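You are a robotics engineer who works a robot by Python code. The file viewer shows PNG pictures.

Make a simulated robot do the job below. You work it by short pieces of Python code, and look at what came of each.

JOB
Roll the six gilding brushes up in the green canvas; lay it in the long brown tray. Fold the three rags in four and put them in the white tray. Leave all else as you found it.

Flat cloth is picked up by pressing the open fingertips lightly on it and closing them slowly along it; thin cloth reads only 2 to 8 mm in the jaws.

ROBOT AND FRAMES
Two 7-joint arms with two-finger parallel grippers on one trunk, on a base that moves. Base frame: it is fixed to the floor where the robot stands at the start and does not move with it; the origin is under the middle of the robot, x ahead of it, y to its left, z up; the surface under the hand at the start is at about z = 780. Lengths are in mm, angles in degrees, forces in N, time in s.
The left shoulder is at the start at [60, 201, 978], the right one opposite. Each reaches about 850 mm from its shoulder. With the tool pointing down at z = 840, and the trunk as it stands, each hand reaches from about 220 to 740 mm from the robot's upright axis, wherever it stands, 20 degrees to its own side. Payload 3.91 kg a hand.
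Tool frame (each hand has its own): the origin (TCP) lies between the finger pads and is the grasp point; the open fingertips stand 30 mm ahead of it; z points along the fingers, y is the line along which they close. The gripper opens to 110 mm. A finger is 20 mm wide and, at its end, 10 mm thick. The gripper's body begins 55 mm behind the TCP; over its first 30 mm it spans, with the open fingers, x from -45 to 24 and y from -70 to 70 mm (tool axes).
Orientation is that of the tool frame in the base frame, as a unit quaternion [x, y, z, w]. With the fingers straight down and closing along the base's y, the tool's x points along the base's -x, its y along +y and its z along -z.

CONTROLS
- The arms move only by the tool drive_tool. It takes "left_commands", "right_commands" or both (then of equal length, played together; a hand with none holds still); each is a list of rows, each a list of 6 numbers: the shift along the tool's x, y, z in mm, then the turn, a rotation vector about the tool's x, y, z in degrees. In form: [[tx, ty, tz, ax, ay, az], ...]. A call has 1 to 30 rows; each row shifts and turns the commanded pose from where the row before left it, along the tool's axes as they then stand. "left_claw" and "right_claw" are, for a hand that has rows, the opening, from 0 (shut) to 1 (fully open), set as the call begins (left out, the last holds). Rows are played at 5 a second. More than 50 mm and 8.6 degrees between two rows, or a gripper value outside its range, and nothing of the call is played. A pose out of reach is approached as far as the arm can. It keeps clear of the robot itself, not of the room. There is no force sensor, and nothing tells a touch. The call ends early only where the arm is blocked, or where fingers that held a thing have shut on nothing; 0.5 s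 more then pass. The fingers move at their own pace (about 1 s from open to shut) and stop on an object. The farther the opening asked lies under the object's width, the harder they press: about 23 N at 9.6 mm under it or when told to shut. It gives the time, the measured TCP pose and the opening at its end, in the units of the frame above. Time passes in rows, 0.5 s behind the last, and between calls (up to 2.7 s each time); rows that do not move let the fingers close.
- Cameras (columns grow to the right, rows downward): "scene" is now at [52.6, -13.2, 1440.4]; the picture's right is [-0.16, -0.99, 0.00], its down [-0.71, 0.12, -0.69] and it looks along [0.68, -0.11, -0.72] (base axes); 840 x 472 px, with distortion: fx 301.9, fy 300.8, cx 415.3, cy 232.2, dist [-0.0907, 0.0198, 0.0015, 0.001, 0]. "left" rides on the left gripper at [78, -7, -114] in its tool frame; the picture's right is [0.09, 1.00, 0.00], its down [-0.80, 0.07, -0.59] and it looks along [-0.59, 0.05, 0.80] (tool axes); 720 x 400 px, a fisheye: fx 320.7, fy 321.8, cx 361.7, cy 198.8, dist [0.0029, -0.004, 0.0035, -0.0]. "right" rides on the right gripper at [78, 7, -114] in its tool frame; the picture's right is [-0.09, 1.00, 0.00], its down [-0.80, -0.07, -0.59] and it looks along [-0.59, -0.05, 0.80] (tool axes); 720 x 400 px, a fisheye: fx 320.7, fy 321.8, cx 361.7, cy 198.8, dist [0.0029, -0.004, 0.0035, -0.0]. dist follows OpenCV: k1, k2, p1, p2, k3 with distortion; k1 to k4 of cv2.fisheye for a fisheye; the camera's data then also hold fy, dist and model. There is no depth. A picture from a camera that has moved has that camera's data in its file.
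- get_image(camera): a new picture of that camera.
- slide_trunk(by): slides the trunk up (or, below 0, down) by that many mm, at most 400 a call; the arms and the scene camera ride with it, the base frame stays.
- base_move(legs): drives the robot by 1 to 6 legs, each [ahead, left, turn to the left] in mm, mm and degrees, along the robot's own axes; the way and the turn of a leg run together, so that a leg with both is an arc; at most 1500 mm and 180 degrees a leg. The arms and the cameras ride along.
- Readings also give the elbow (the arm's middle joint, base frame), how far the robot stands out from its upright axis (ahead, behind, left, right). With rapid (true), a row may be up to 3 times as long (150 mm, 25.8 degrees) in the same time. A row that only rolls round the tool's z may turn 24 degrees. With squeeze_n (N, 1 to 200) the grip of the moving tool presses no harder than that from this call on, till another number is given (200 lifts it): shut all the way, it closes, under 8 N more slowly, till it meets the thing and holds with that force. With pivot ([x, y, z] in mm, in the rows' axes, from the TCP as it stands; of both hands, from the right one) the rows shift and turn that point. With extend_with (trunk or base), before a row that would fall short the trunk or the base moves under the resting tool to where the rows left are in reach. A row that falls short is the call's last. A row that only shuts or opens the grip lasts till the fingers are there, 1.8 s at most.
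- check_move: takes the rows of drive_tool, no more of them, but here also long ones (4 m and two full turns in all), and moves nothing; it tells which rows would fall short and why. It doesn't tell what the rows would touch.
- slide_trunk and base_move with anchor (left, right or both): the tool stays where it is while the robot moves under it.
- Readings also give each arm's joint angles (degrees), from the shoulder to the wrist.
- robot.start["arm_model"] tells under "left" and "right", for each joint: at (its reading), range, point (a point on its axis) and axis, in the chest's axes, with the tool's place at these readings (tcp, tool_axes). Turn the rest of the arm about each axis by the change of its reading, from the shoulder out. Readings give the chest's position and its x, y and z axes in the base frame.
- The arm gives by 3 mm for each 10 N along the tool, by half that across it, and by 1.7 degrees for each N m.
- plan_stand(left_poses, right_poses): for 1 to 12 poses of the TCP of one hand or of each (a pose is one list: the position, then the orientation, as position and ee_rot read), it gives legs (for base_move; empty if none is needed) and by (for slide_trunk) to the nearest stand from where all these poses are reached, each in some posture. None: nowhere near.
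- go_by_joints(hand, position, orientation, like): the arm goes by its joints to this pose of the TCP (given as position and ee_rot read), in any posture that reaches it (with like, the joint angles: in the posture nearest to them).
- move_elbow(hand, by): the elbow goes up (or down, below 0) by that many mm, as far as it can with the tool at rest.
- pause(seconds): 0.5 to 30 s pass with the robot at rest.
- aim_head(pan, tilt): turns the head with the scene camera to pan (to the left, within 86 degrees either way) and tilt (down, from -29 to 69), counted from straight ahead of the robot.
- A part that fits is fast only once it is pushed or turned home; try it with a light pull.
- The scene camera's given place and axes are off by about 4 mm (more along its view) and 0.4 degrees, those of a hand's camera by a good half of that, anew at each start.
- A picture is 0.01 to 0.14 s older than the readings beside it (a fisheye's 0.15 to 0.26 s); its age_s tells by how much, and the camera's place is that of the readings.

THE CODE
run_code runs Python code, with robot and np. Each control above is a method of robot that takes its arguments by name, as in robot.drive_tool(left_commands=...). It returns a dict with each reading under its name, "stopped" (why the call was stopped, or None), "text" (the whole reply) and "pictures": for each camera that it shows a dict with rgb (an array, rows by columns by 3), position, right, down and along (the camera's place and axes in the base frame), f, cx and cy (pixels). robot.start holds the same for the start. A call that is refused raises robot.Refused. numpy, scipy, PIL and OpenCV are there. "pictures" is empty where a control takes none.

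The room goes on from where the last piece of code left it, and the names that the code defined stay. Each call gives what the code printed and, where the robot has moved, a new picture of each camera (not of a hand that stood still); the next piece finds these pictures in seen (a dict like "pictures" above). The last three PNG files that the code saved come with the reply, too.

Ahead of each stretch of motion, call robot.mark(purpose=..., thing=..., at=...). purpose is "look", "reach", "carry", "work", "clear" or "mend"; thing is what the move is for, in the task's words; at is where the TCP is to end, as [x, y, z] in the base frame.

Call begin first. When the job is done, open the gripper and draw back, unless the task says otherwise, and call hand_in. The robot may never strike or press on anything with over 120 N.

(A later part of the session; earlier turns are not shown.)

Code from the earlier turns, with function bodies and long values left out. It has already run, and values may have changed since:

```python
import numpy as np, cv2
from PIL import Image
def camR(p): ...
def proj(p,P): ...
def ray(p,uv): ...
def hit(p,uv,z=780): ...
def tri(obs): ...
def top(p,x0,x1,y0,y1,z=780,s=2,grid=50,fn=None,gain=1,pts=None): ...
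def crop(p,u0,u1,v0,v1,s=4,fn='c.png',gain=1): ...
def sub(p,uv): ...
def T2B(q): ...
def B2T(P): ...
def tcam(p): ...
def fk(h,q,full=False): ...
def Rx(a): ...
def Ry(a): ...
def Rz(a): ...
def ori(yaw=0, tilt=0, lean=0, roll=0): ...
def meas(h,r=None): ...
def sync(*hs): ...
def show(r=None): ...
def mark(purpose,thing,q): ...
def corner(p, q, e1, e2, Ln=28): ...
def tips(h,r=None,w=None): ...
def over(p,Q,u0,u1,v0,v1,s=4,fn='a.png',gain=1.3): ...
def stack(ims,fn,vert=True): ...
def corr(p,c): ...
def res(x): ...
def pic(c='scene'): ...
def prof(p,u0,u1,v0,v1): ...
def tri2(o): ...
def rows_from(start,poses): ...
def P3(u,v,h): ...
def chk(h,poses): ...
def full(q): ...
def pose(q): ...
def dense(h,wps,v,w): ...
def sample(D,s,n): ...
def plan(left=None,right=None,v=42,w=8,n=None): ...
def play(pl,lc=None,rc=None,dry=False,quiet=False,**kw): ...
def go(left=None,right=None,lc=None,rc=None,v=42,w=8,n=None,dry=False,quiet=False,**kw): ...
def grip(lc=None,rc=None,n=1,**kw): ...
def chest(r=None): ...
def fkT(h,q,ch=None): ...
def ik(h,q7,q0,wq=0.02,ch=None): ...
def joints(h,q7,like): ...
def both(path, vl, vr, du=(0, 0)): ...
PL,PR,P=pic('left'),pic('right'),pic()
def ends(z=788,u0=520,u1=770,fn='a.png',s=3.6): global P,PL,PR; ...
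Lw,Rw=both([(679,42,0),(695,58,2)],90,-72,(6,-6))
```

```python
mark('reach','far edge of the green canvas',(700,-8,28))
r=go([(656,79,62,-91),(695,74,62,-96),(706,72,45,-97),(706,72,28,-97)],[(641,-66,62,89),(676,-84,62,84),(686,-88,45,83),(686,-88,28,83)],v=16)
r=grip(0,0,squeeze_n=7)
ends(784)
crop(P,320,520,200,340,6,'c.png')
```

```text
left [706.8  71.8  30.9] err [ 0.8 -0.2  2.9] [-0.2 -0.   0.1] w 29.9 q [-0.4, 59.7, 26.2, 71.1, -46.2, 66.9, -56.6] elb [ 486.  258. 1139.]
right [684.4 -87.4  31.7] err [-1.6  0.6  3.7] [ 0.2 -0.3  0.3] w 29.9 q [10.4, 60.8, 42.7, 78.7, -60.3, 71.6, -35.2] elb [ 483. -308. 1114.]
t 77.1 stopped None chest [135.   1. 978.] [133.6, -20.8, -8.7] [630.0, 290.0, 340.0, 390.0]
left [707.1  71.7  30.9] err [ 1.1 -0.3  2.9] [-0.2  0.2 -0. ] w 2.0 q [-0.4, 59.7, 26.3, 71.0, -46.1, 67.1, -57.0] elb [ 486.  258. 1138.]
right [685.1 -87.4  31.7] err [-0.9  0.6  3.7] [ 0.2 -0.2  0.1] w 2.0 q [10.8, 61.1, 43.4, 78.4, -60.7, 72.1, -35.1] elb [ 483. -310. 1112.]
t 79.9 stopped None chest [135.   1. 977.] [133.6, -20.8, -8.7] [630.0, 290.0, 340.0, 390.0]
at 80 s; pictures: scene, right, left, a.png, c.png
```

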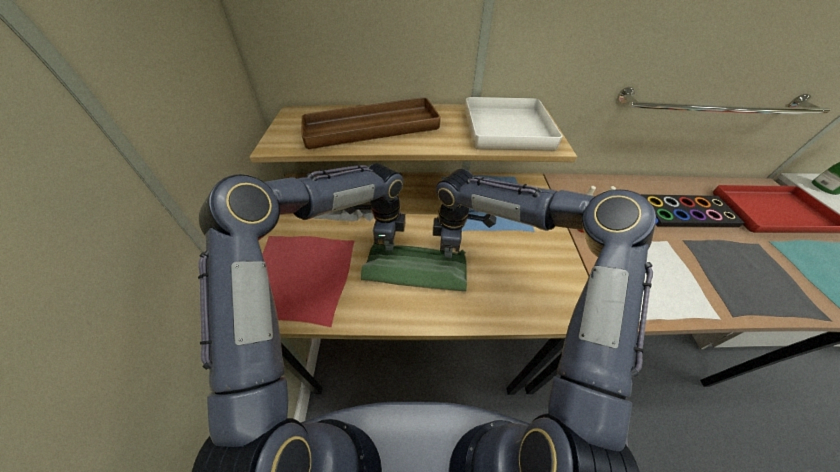

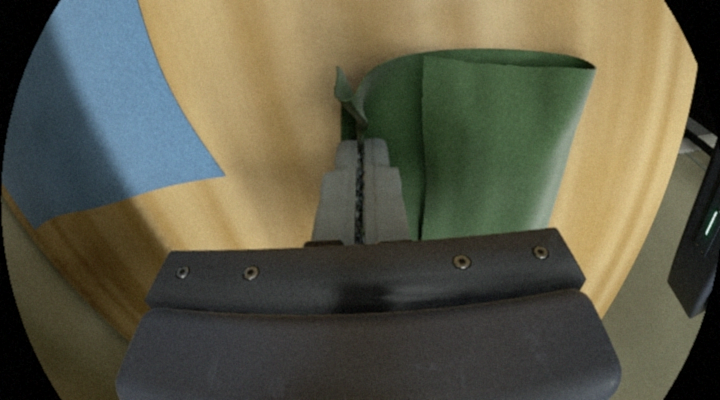

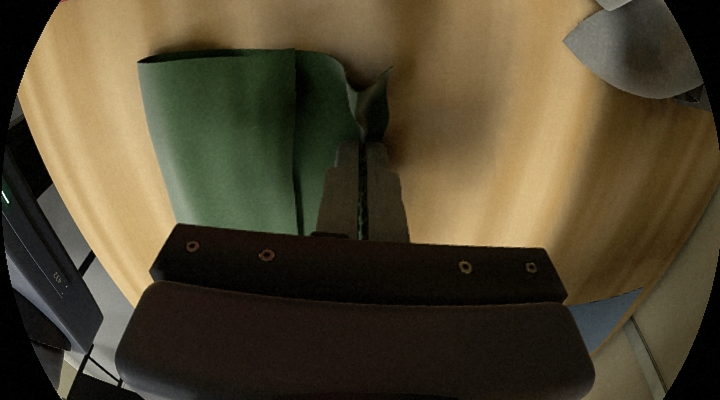

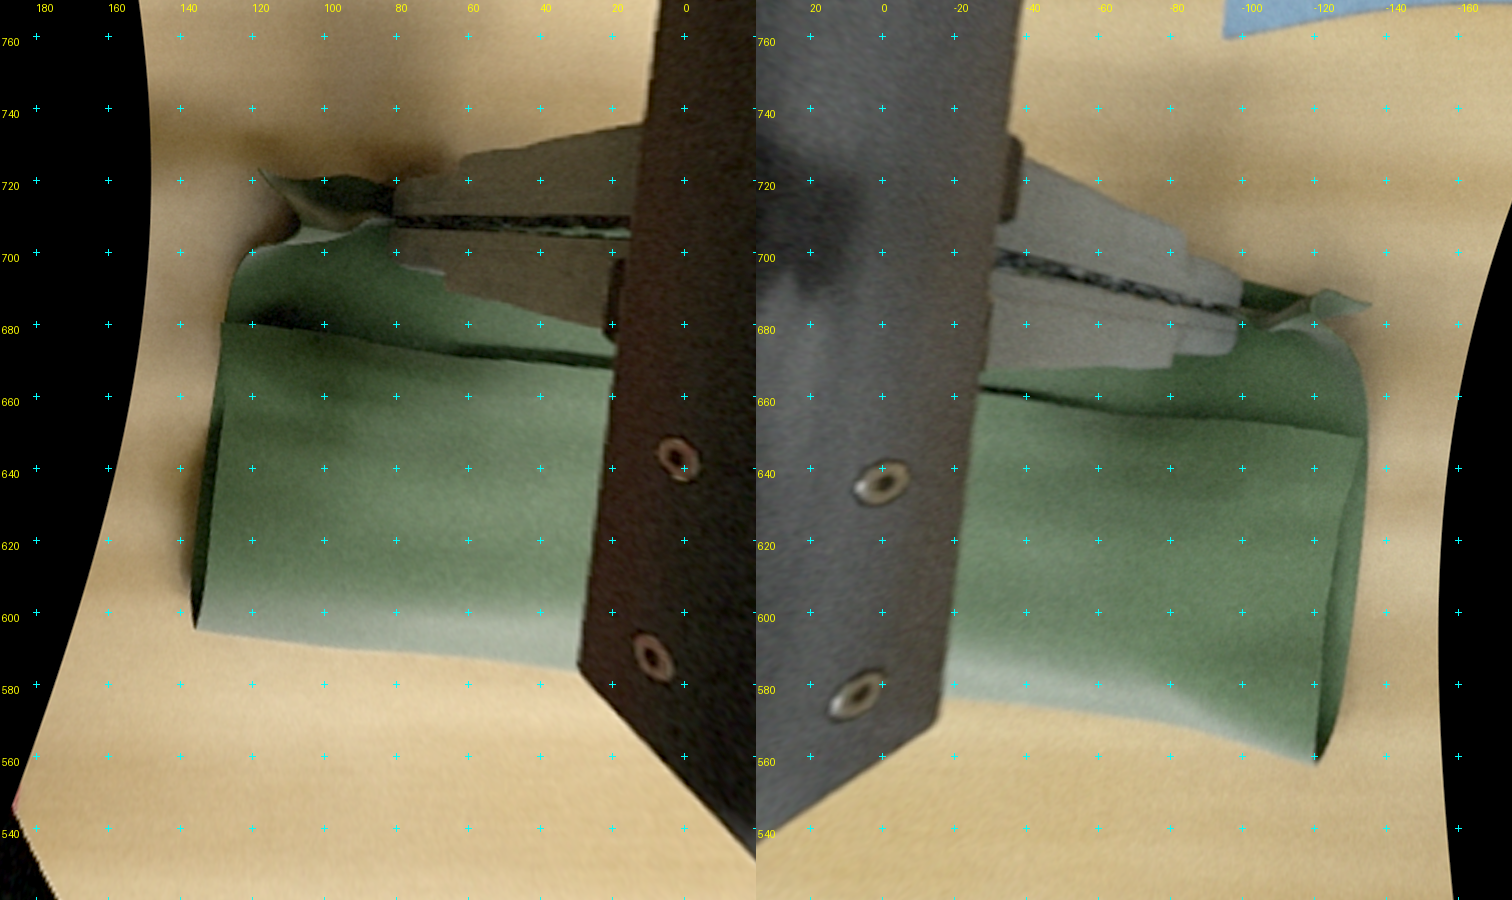

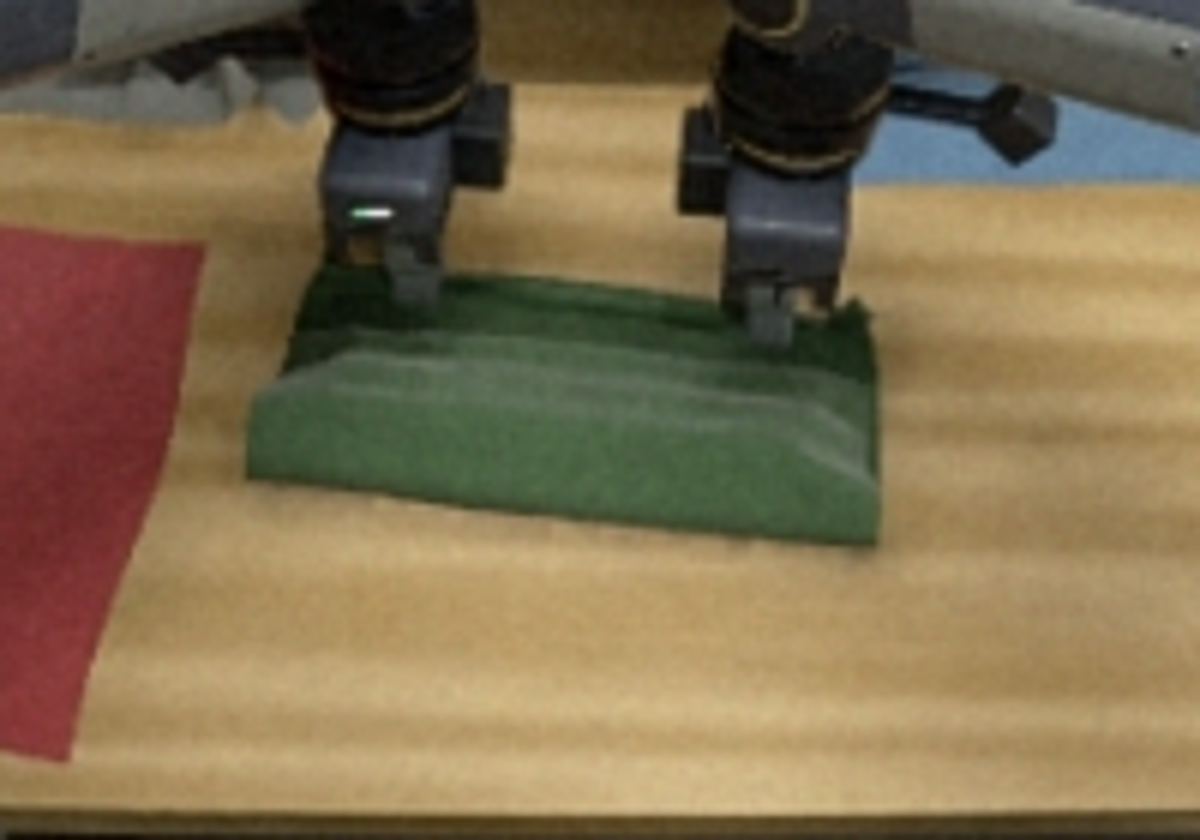

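```python
def both2(path,c,ang,half,du=(0,0)):
    # path rows: t along the canvas (tip), tip h, pointing angle (+ ahead)
    d=np.array([np.cos(np.radians(ang)),np.sin(np.radians(ang))]);n=np.array([-d[1],d[0]]);Lw=[];Rw=[]
    for t_,h_,a_ in path:
        s_,c_=np.sin(np.radians(a_)),np.cos(np.radians(a_));m=np.array(c)+d*(t_-30*s_)
        Lw.append((*(m+n*half+d*du[0]),h_+30*c_,-90+ang,0,a_));Rw.append((*(m-n*half+d*du[1]),h_+30*c_,90+ang,0,-a_))
    return Lw,Rw
mark('work','green canvas, wound round the brushes',(625,0,98))
Lw,Rw=both2([(-4,14,0),(-20,42,0),(-45,61,2),(-70,68,5)],(696,-8),-7.1,80.6)
r=go(Lw,Rw,v=12,squeeze_n=15)
ends(790,500,750)
crop(P,320,520,200,340,6,'c.png')
```

```text
left [633.7  80.7  98.1] err [-0.2 -0.2  0.2] [0.2 0.3 0.1] w 1.9 q [0.0, 41.9, 28.4, 92.4, -44.9, 61.8, -48.9] elb [ 420.  287. 1214.]
right [612.8 -78.8  97.7] err [-1.2  0.2 -0.2] [0.  0.3 0.1] w 1.9 q [11.6, 46.7, 48.2, 96.7, -58.5, 70.2, -24.1] elb [ 433. -327. 1178.]
t 83.2 stopped None chest [136.   1. 977.] [133.6, -20.8, -8.7] [550.0, 290.0, 360.0, 400.0]
at 83 s; pictures: scene, right, left, a.png, c.png
```

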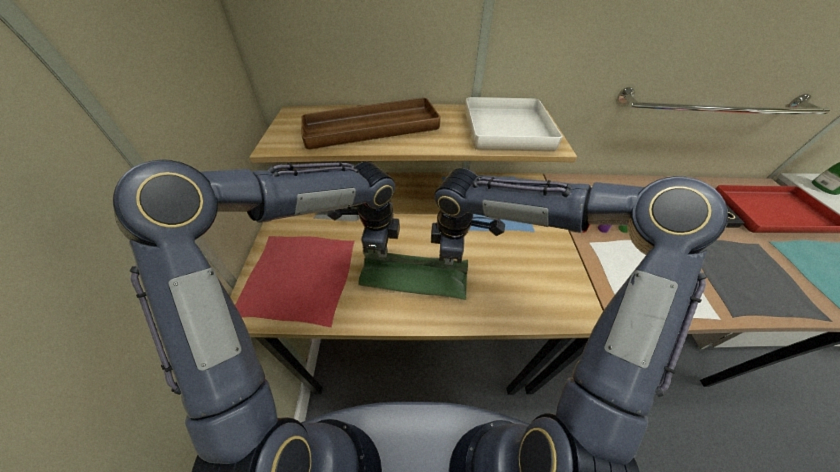

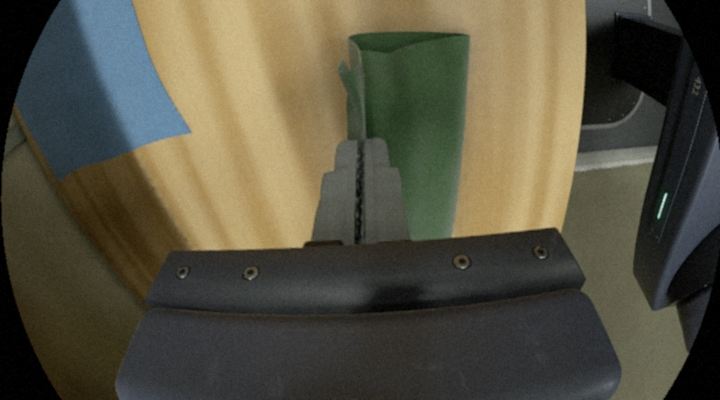

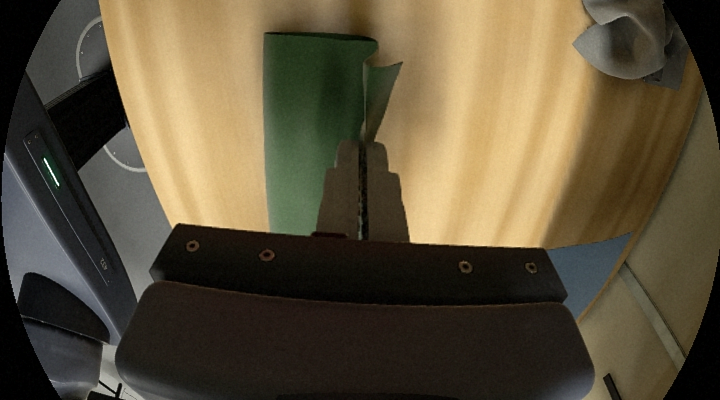

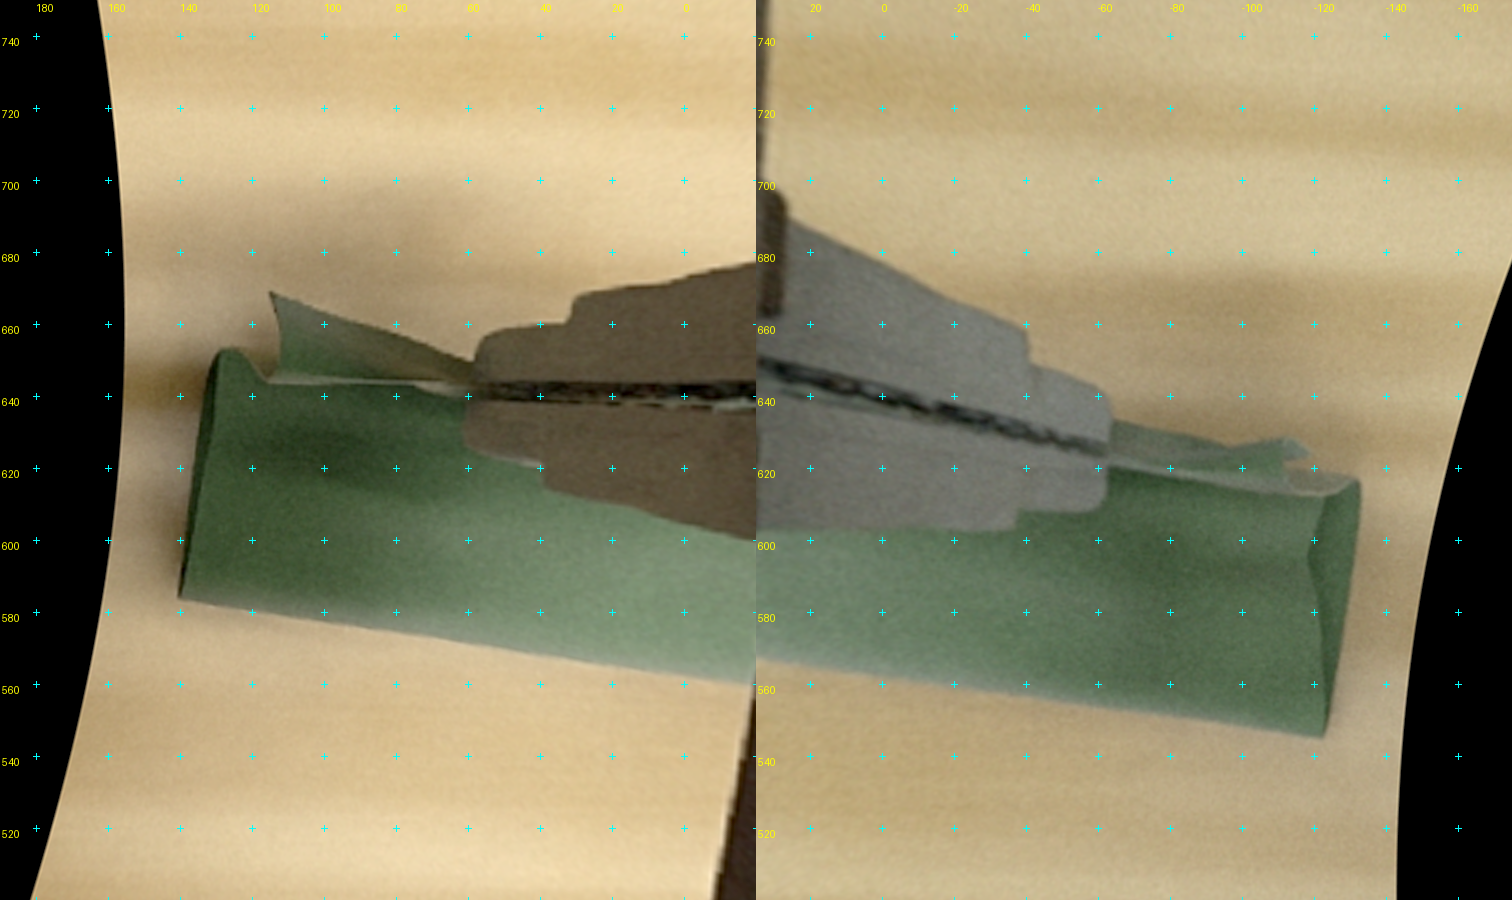

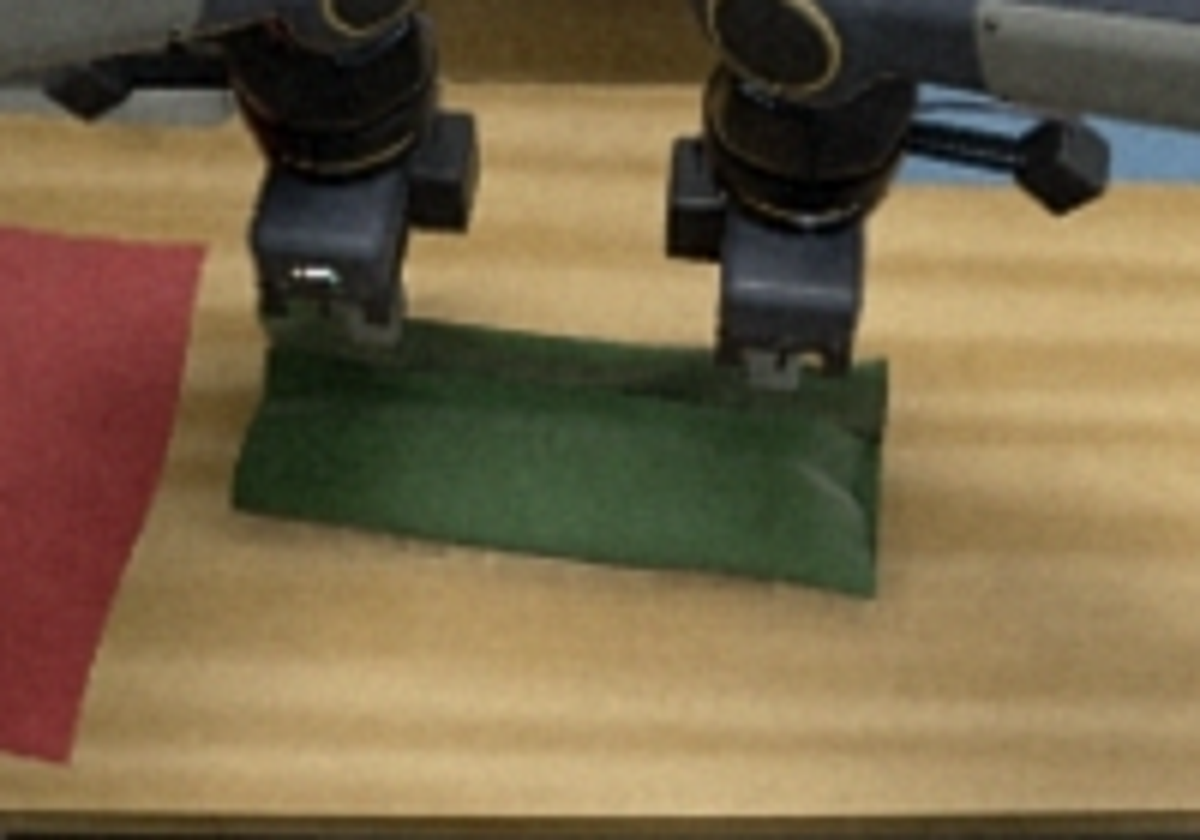

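```python
mark('work','green canvas, wound round the brushes',(565,8,66))
Lw,Rw=both2([(-95,63,6),(-118,50,6),(-133,36,5)],(696,-8),-7.1,80.6)
r=go(Lw,Rw,v=10,quiet=True)
ends(795,480,730,'b.png')
r=grip(30,30,n=2,quiet=True)
mark('clear','green canvas',(560,8,95))
Lw,Rw=both2([(-137,50,3),(-130,66,0)],(696,-8),-7.1,80.6)
r=go(Lw,Rw,v=15)
ends(795,480,730)
crop(P,320,520,200,340,6,'c.png')
```

```text
left [576.4  88.6  95.7] err [-0.5  0.6 -0.3] [-0.1  0.1 -0.1] w 29.9 q [2.2, 37.2, 30.7, 101.7, -41.8, 62.1, -46.9] elb [ 398.  301. 1227.]
right [555.8 -71.7  96. ] err [-1.2  0.2  0. ] [0.3 0.  0.1] w 29.9 q [12.8, 43.7, 50.5, 104.8, -53.5, 69.7, -20.0] elb [ 420. -334. 1189.]
t 87.9 stopped None chest [135.   1. 977.] [133.6, -20.8, -8.7] [500.0, 290.0, 380.0, 410.0]
at 88 s; pictures: scene, right, left, b.png, a.png, c.png
```

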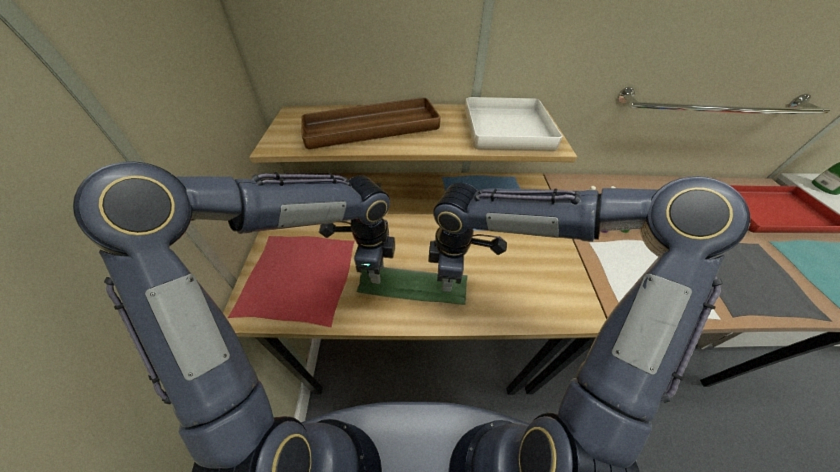

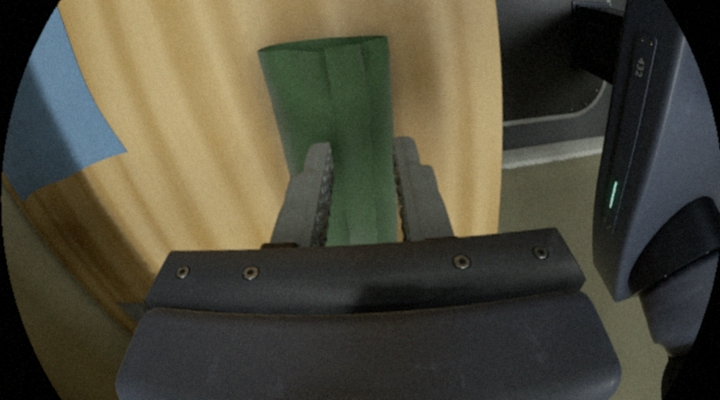

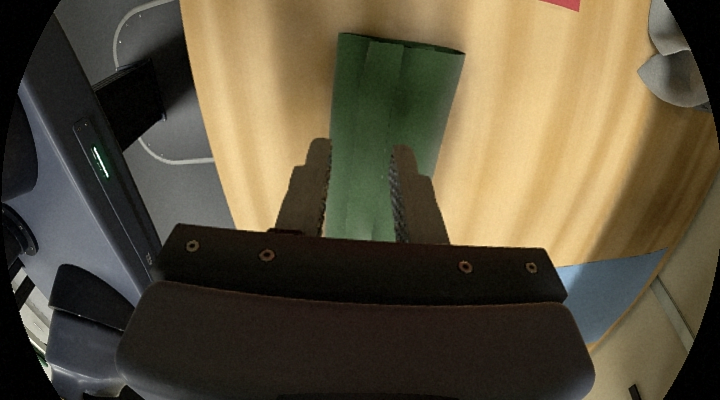

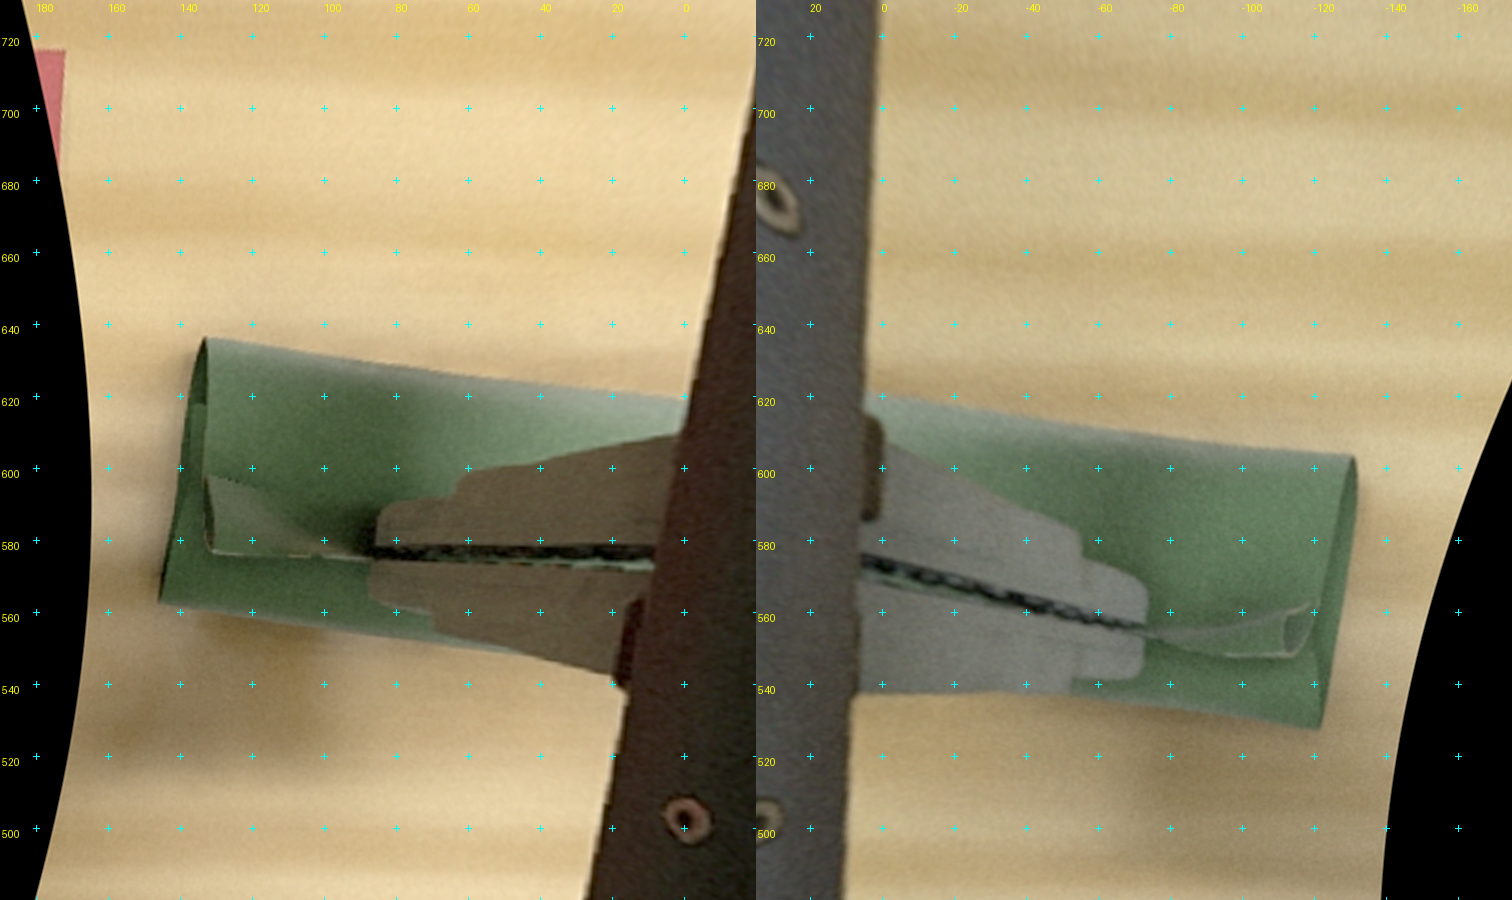

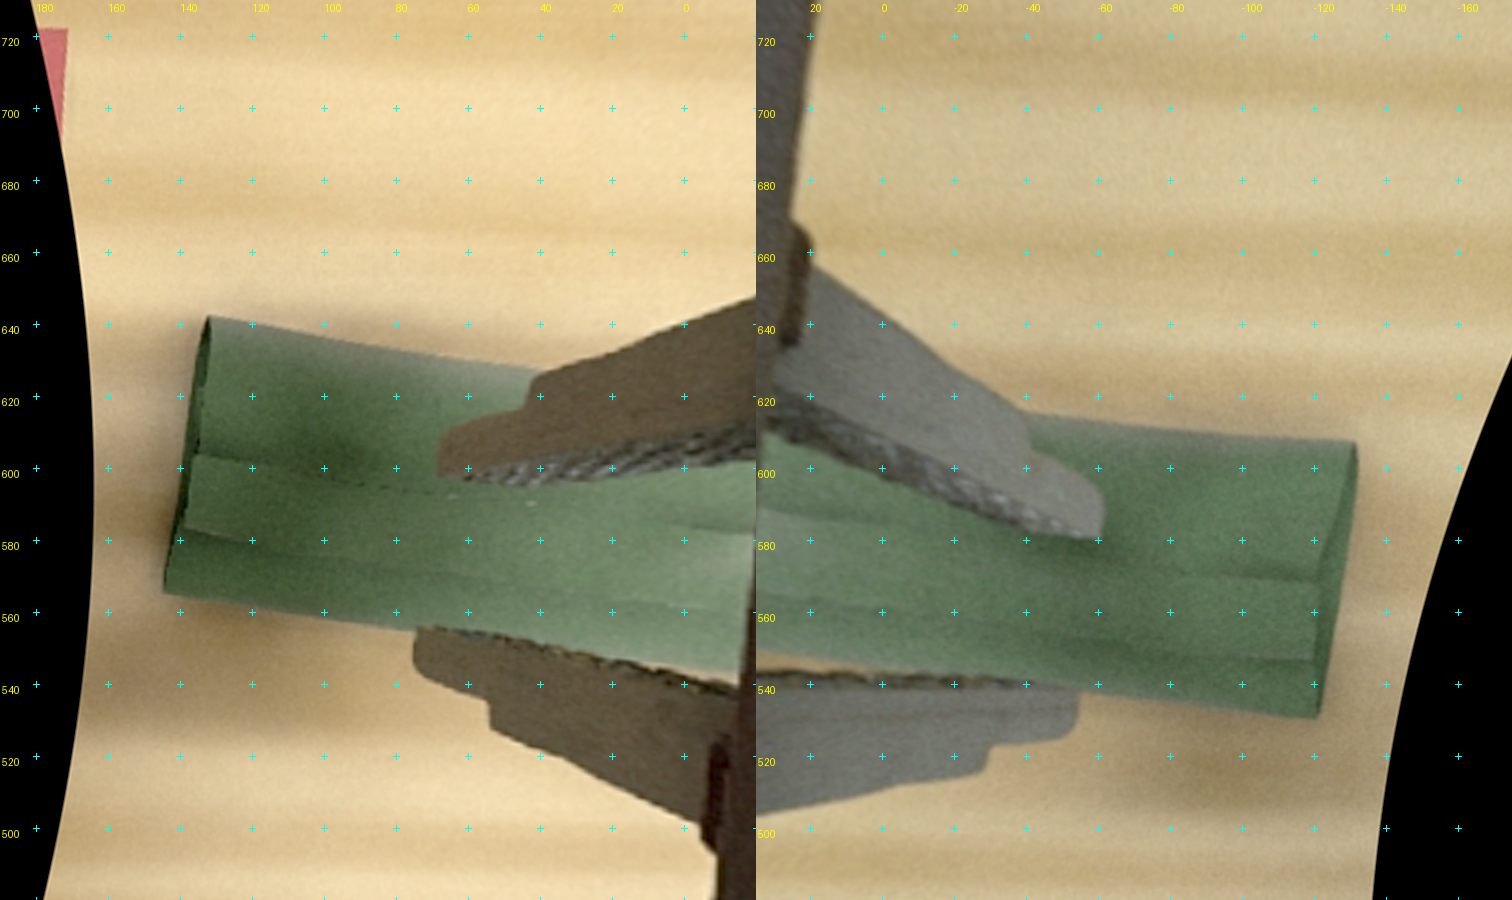

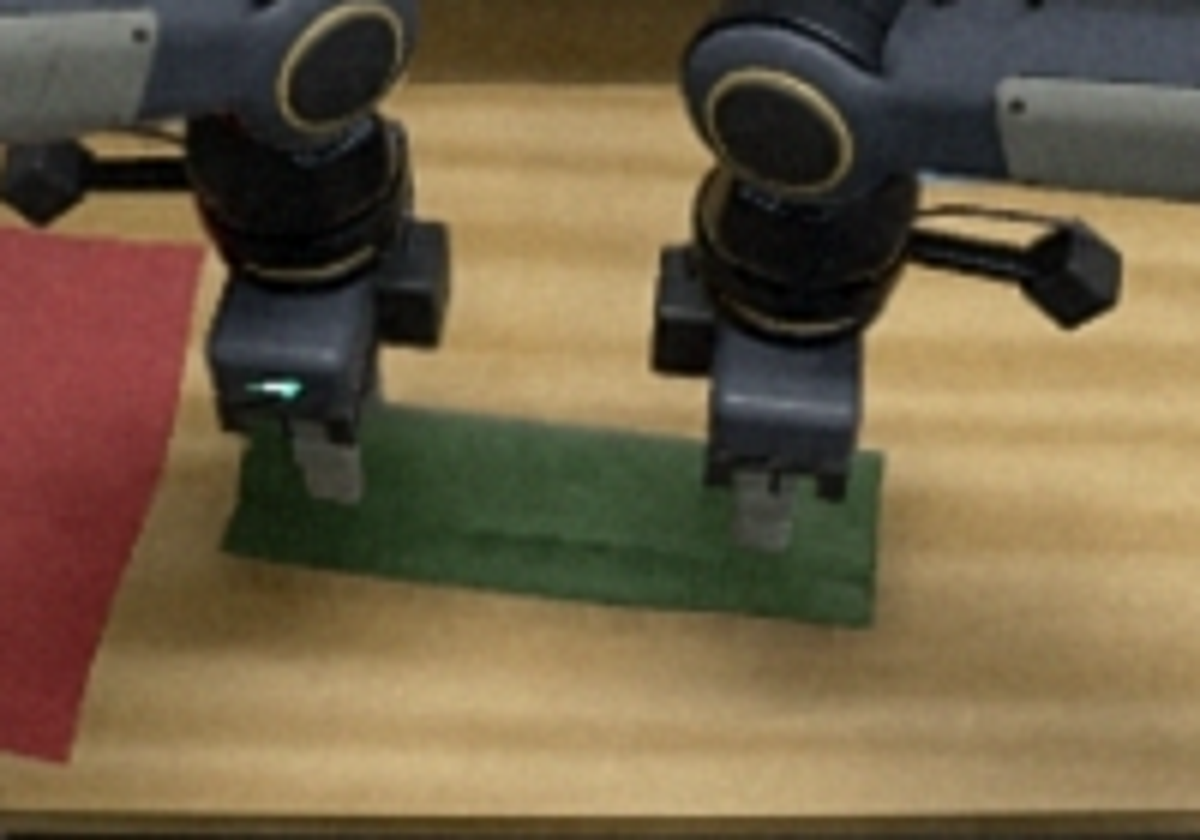

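```python
def avg(c,n=6):
    ps=[pic(c) for i in range(n)];q=dict(ps[0]);q['rgb']=np.mean([p['rgb'].astype(float) for p in ps],0).round().astype(np.uint8);return q
def enh(I,lo=1,hi=99,green=True):
    a=np.asarray(I).astype(float);g=a[...,1];m=(a[...,1]>a[...,0]+8) if green else np.ones(g.shape,bool)
    l,h=np.percentile(g[m],[lo,hi]);return Image.fromarray((np.clip((g-l)/(h-l),0,1)*255).astype(np.uint8)).convert('RGB')
PL,PR,P=avg('left'),avg('right'),avg('scene')
stack([enh(crop(PL,310,480,20,245,4.5,None)),enh(crop(PR,245,415,20,245,4.5,None))],'a.png',False)
enh(crop(P,345,480,255,315,11,None)).save('b.png')
stack([crop(PL,325,475,22,72,10,None,1.5),crop(PR,250,400,25,75,10,None,1.5)],'c.png')
print(PL['position'],PR['position'])
```

```text
[580.76060584 167.92954075 990.36167926] [ 538.33693829 -149.29881     986.09083384]
at 88 s; pictures: a.png, b.png, c.png
```

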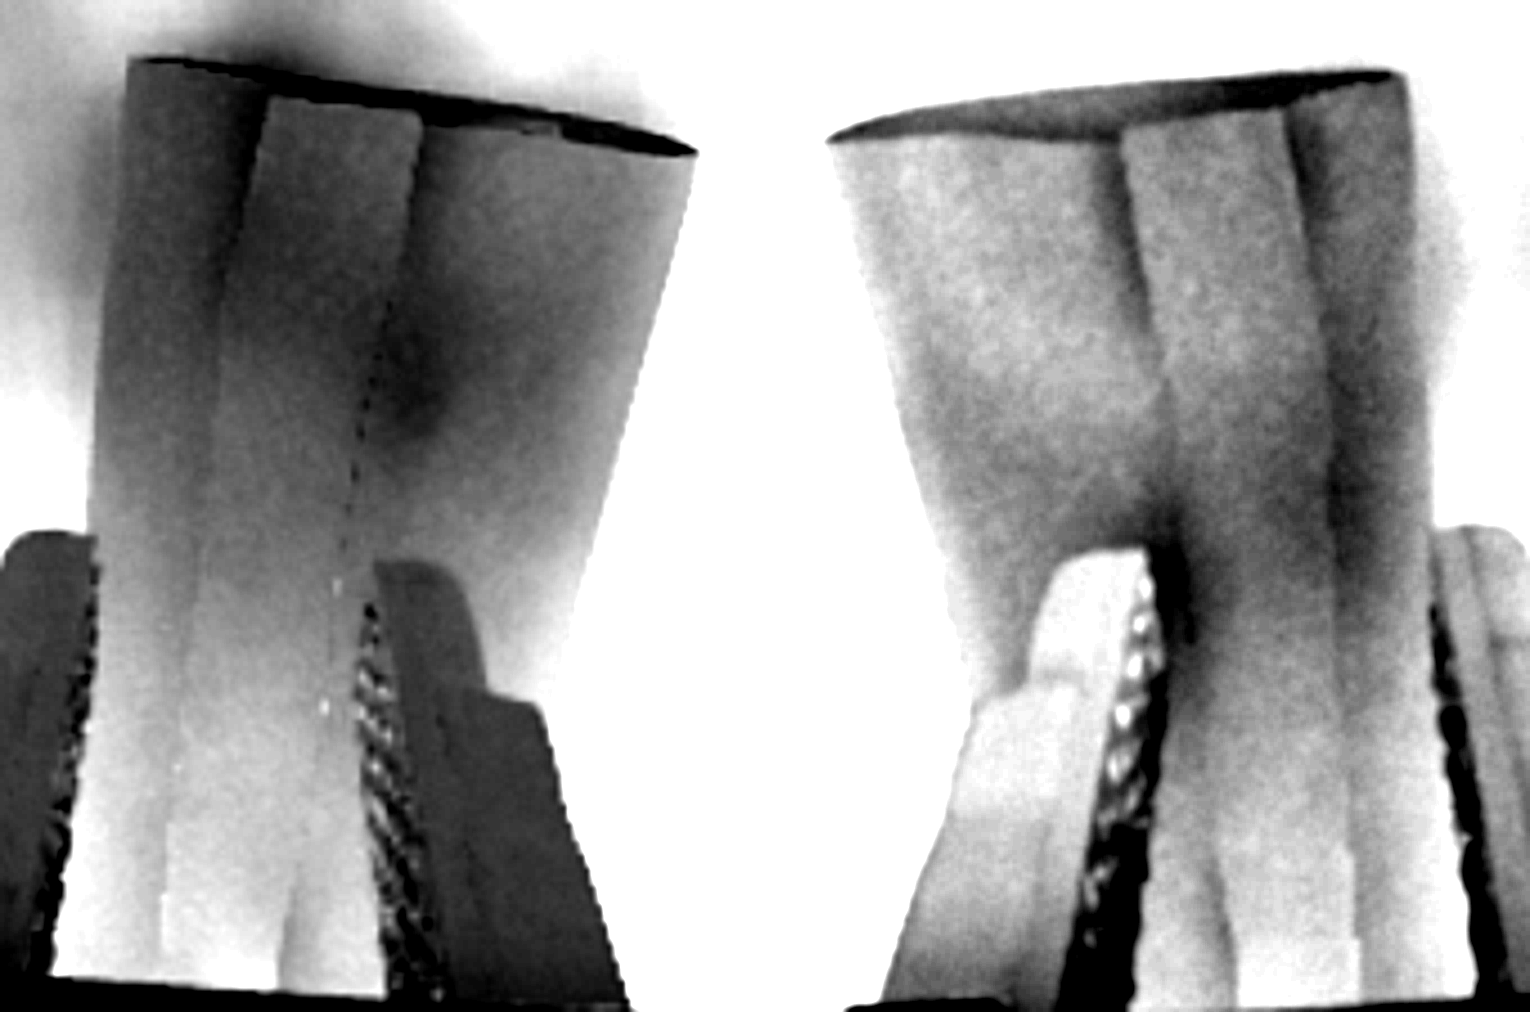

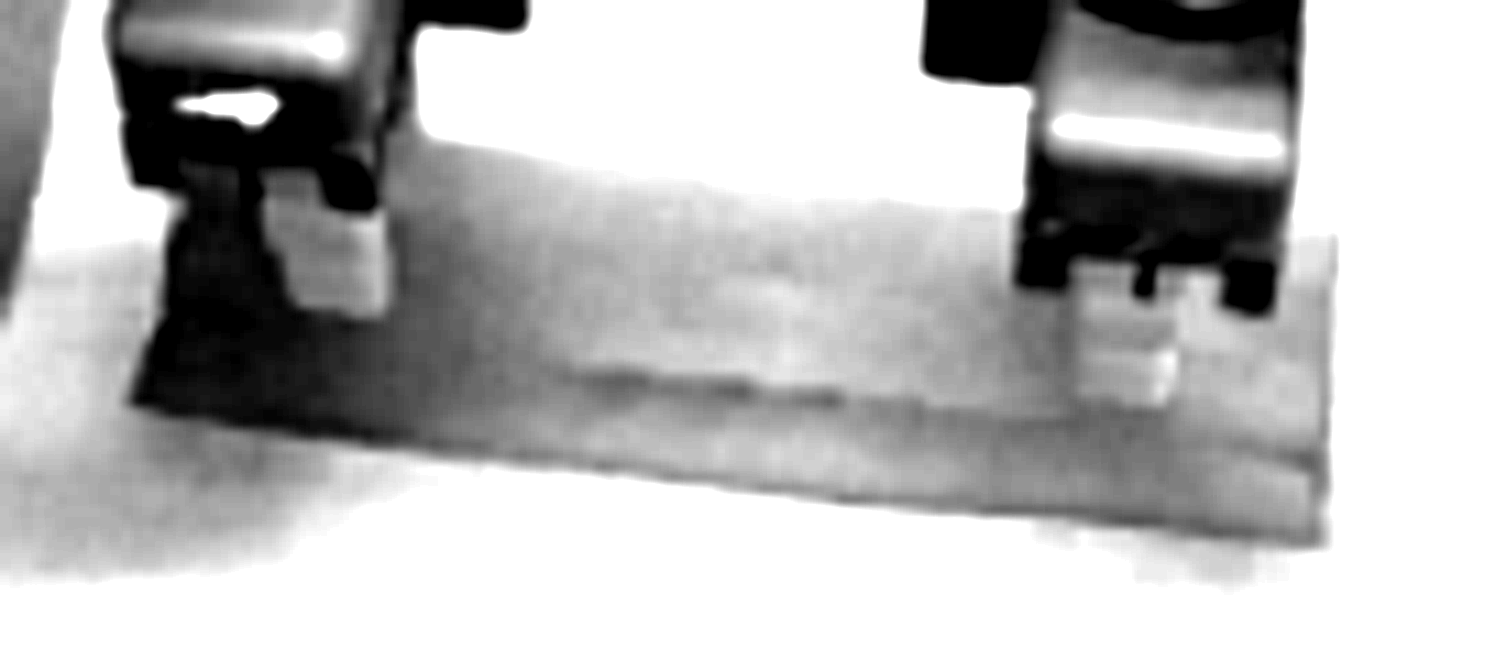

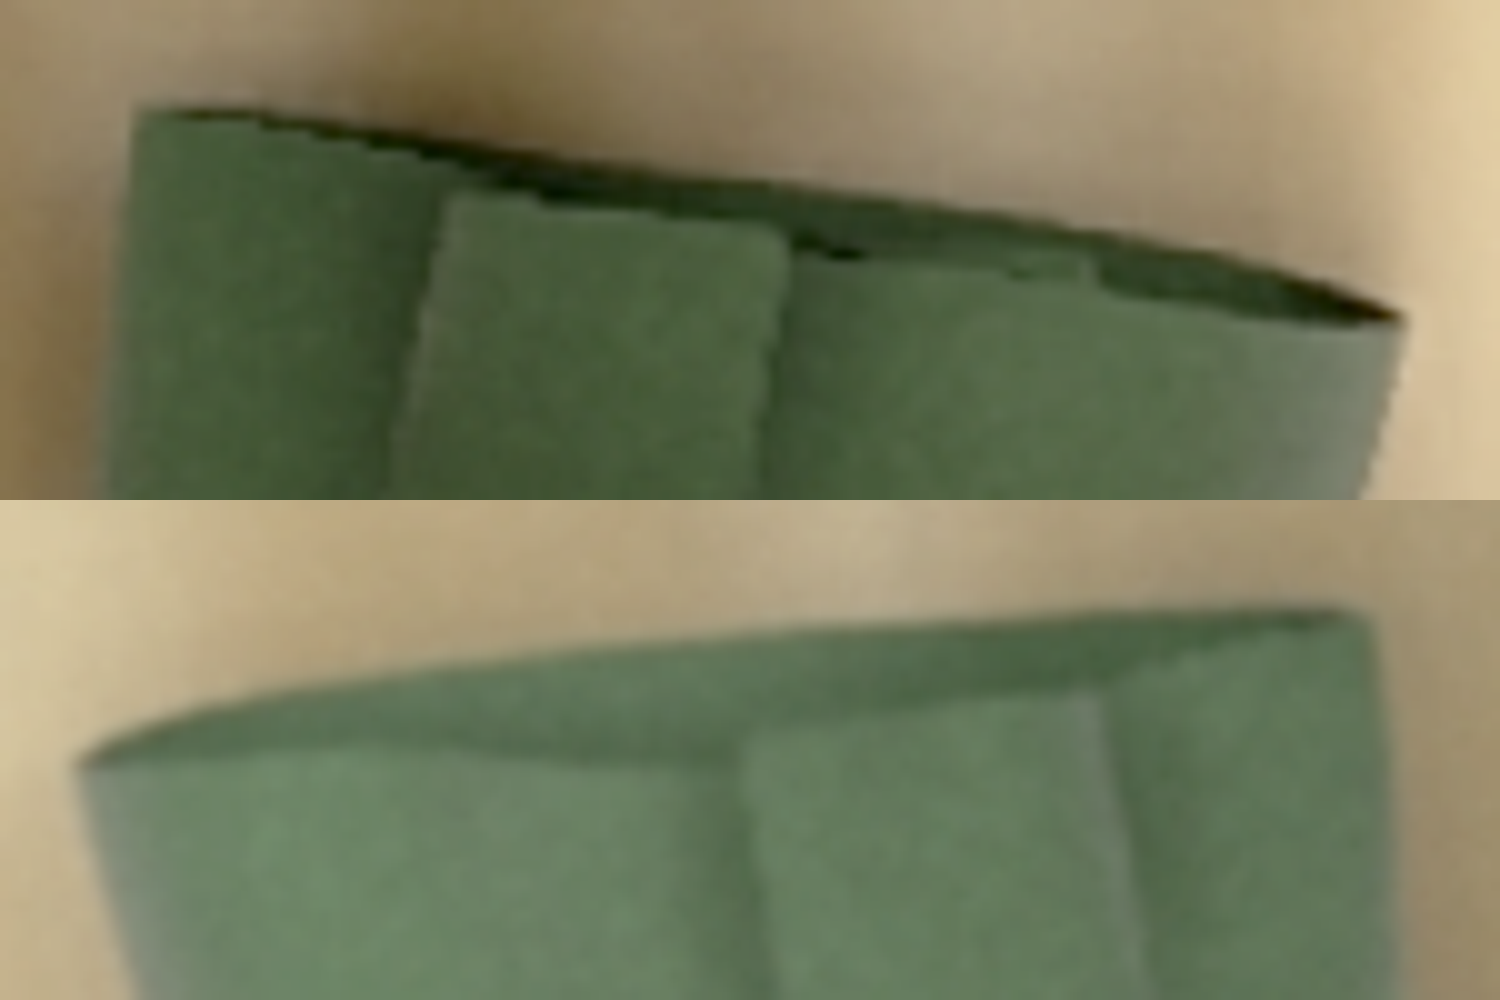

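```python
for z in(790,800,810,820):
    print(z,'fold: scene',hit(P,[(399,289),(413,290),(428,291.5),(463,296)],z)[:,:2].round(1).tolist(),'L',hit(PL,[(348,209),(354,150),(369,41)],z)[:,:2].round(1).tolist(),'R',hit(PR,[(375,209),(371,140),(360,44)],z)[:,:2].round(1).tolist())
print('rear scene',hit(P,[(412,298.5)],783),'front scene',[hit(P,[(412,271.5)],z)[0,:2].round(1) for z in (790,800,810)])
print('hem edge',hit(PL,[(403,45),(388,120),(374,220)],808)[:,:2].round(1).tolist(),hit(PR,[(324,49),(335,110),(347,220)],808)[:,:2].round(1).tolist())
print('corners',hit(PL,[(338,32),(465,53)],788)[:,:2].round(1).tolist(),hit(PR,[(387,36),(258,51)],788)[:,:2].round(1).tolist())
```

```text
790 fold: scene [[569.2, 39.9], [566.6, 5.5], [562.4, -31.1], [549.9, -115.5]] L [[563.8, 9.8], [571.1, 62.3], [583.4, 138.1]] R [[561.9, 6.1], [553.3, -53.1], [546.6, -118.2]]
800 fold: scene [[563.3, 39.3], [560.7, 5.4], [556.6, -30.6], [544.3, -113.7]] L [[564.7, 17.7], [571.5, 67.6], [583.3, 139.6]] R [[560.7, -1.8], [552.5, -58.0], [546.2, -119.8]]
810 fold: scene [[557.4, 38.7], [554.8, 5.3], [550.8, -30.2], [538.6, -112.0]] L [[565.5, 25.6], [572.0, 72.9], [583.1, 141.0]] R [[559.5, -9.7], [551.8, -62.9], [545.8, -121.4]]
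820 fold: scene [[551.4, 38.1], [548.9, 5.2], [544.9, -29.7], [533.0, -110.2]] L [[566.4, 33.5], [572.5, 78.1], [583.0, 142.5]] R [[558.3, -17.7], [551.0, -67.8], [545.3, -123.0]]
rear scene [[546.94260183   7.84759247 783.        ]] front scene [array([621.1,   8.5]), array([614.4,   8.3]), array([607.6,   8.2])]
hem edge [[602.0, 138.3], [593.6, 92.0], [584.1, 13.0]] [[565.6, -122.9], [568.6, -85.9], [581.7, -2.4]]
corners [[564.7, 144.3], [644.6, 131.3]] [[529.8, -119.6], [609.2, -130.3]]
at 88 s; pictures: none, as the robot has not moved
```

```python
mark('mend','outer edge of the green canvas',(573,7,49))
Lw=[(583,88,88,-55),(585,81,64,-9),(585,81,48.5,-9)];Rw=[(560,-74,88,37),(563,-67,64,-9),(563,-67,48.5,-9)]
go(Lw,Rw,dry=True)
r=go(Lw,Rw,lc=36,rc=36,v=14)
PL,PR,P=avg('left',3),avg('right',3),avg('scene',3)
stack([crop(PL,200,520,60,245,2.8,None,1.3),crop(PR,200,520,60,245,2.8,None,1.3)],'a.png',False)
stack([enh(top(PL,510,660,-30,170,z=798,s=4.2,grid=20)),enh(top(PR,510,660,-160,40,z=798,s=4.2,grid=20))],'b.png',False)
```

```text
14 rows: every row is in reach
left [584.3  81.3  49.8] err [-0.7  0.3  1.3] [-0.1  0.   0.2] w 35.9 q [-11.5, 40.6, 9.7, 101.6, -33.5, 50.3, 35.0] elb [ 409.  248. 1234.]
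right [560.9 -67.1  49.3] err [-2.1 -0.1  0.8] [0.  0.2 0.2] w 35.9 q [0.8, 43.3, 30.1, 105.4, -48.2, 56.4, 67.4] elb [ 424. -288. 1208.]
t 91.1 stopped None chest [135.   1. 978.] [133.6, -20.8, -8.7] [510.0, 290.0, 320.0, 360.0]
at 92 s; pictures: scene, right, left, a.png, b.png
```

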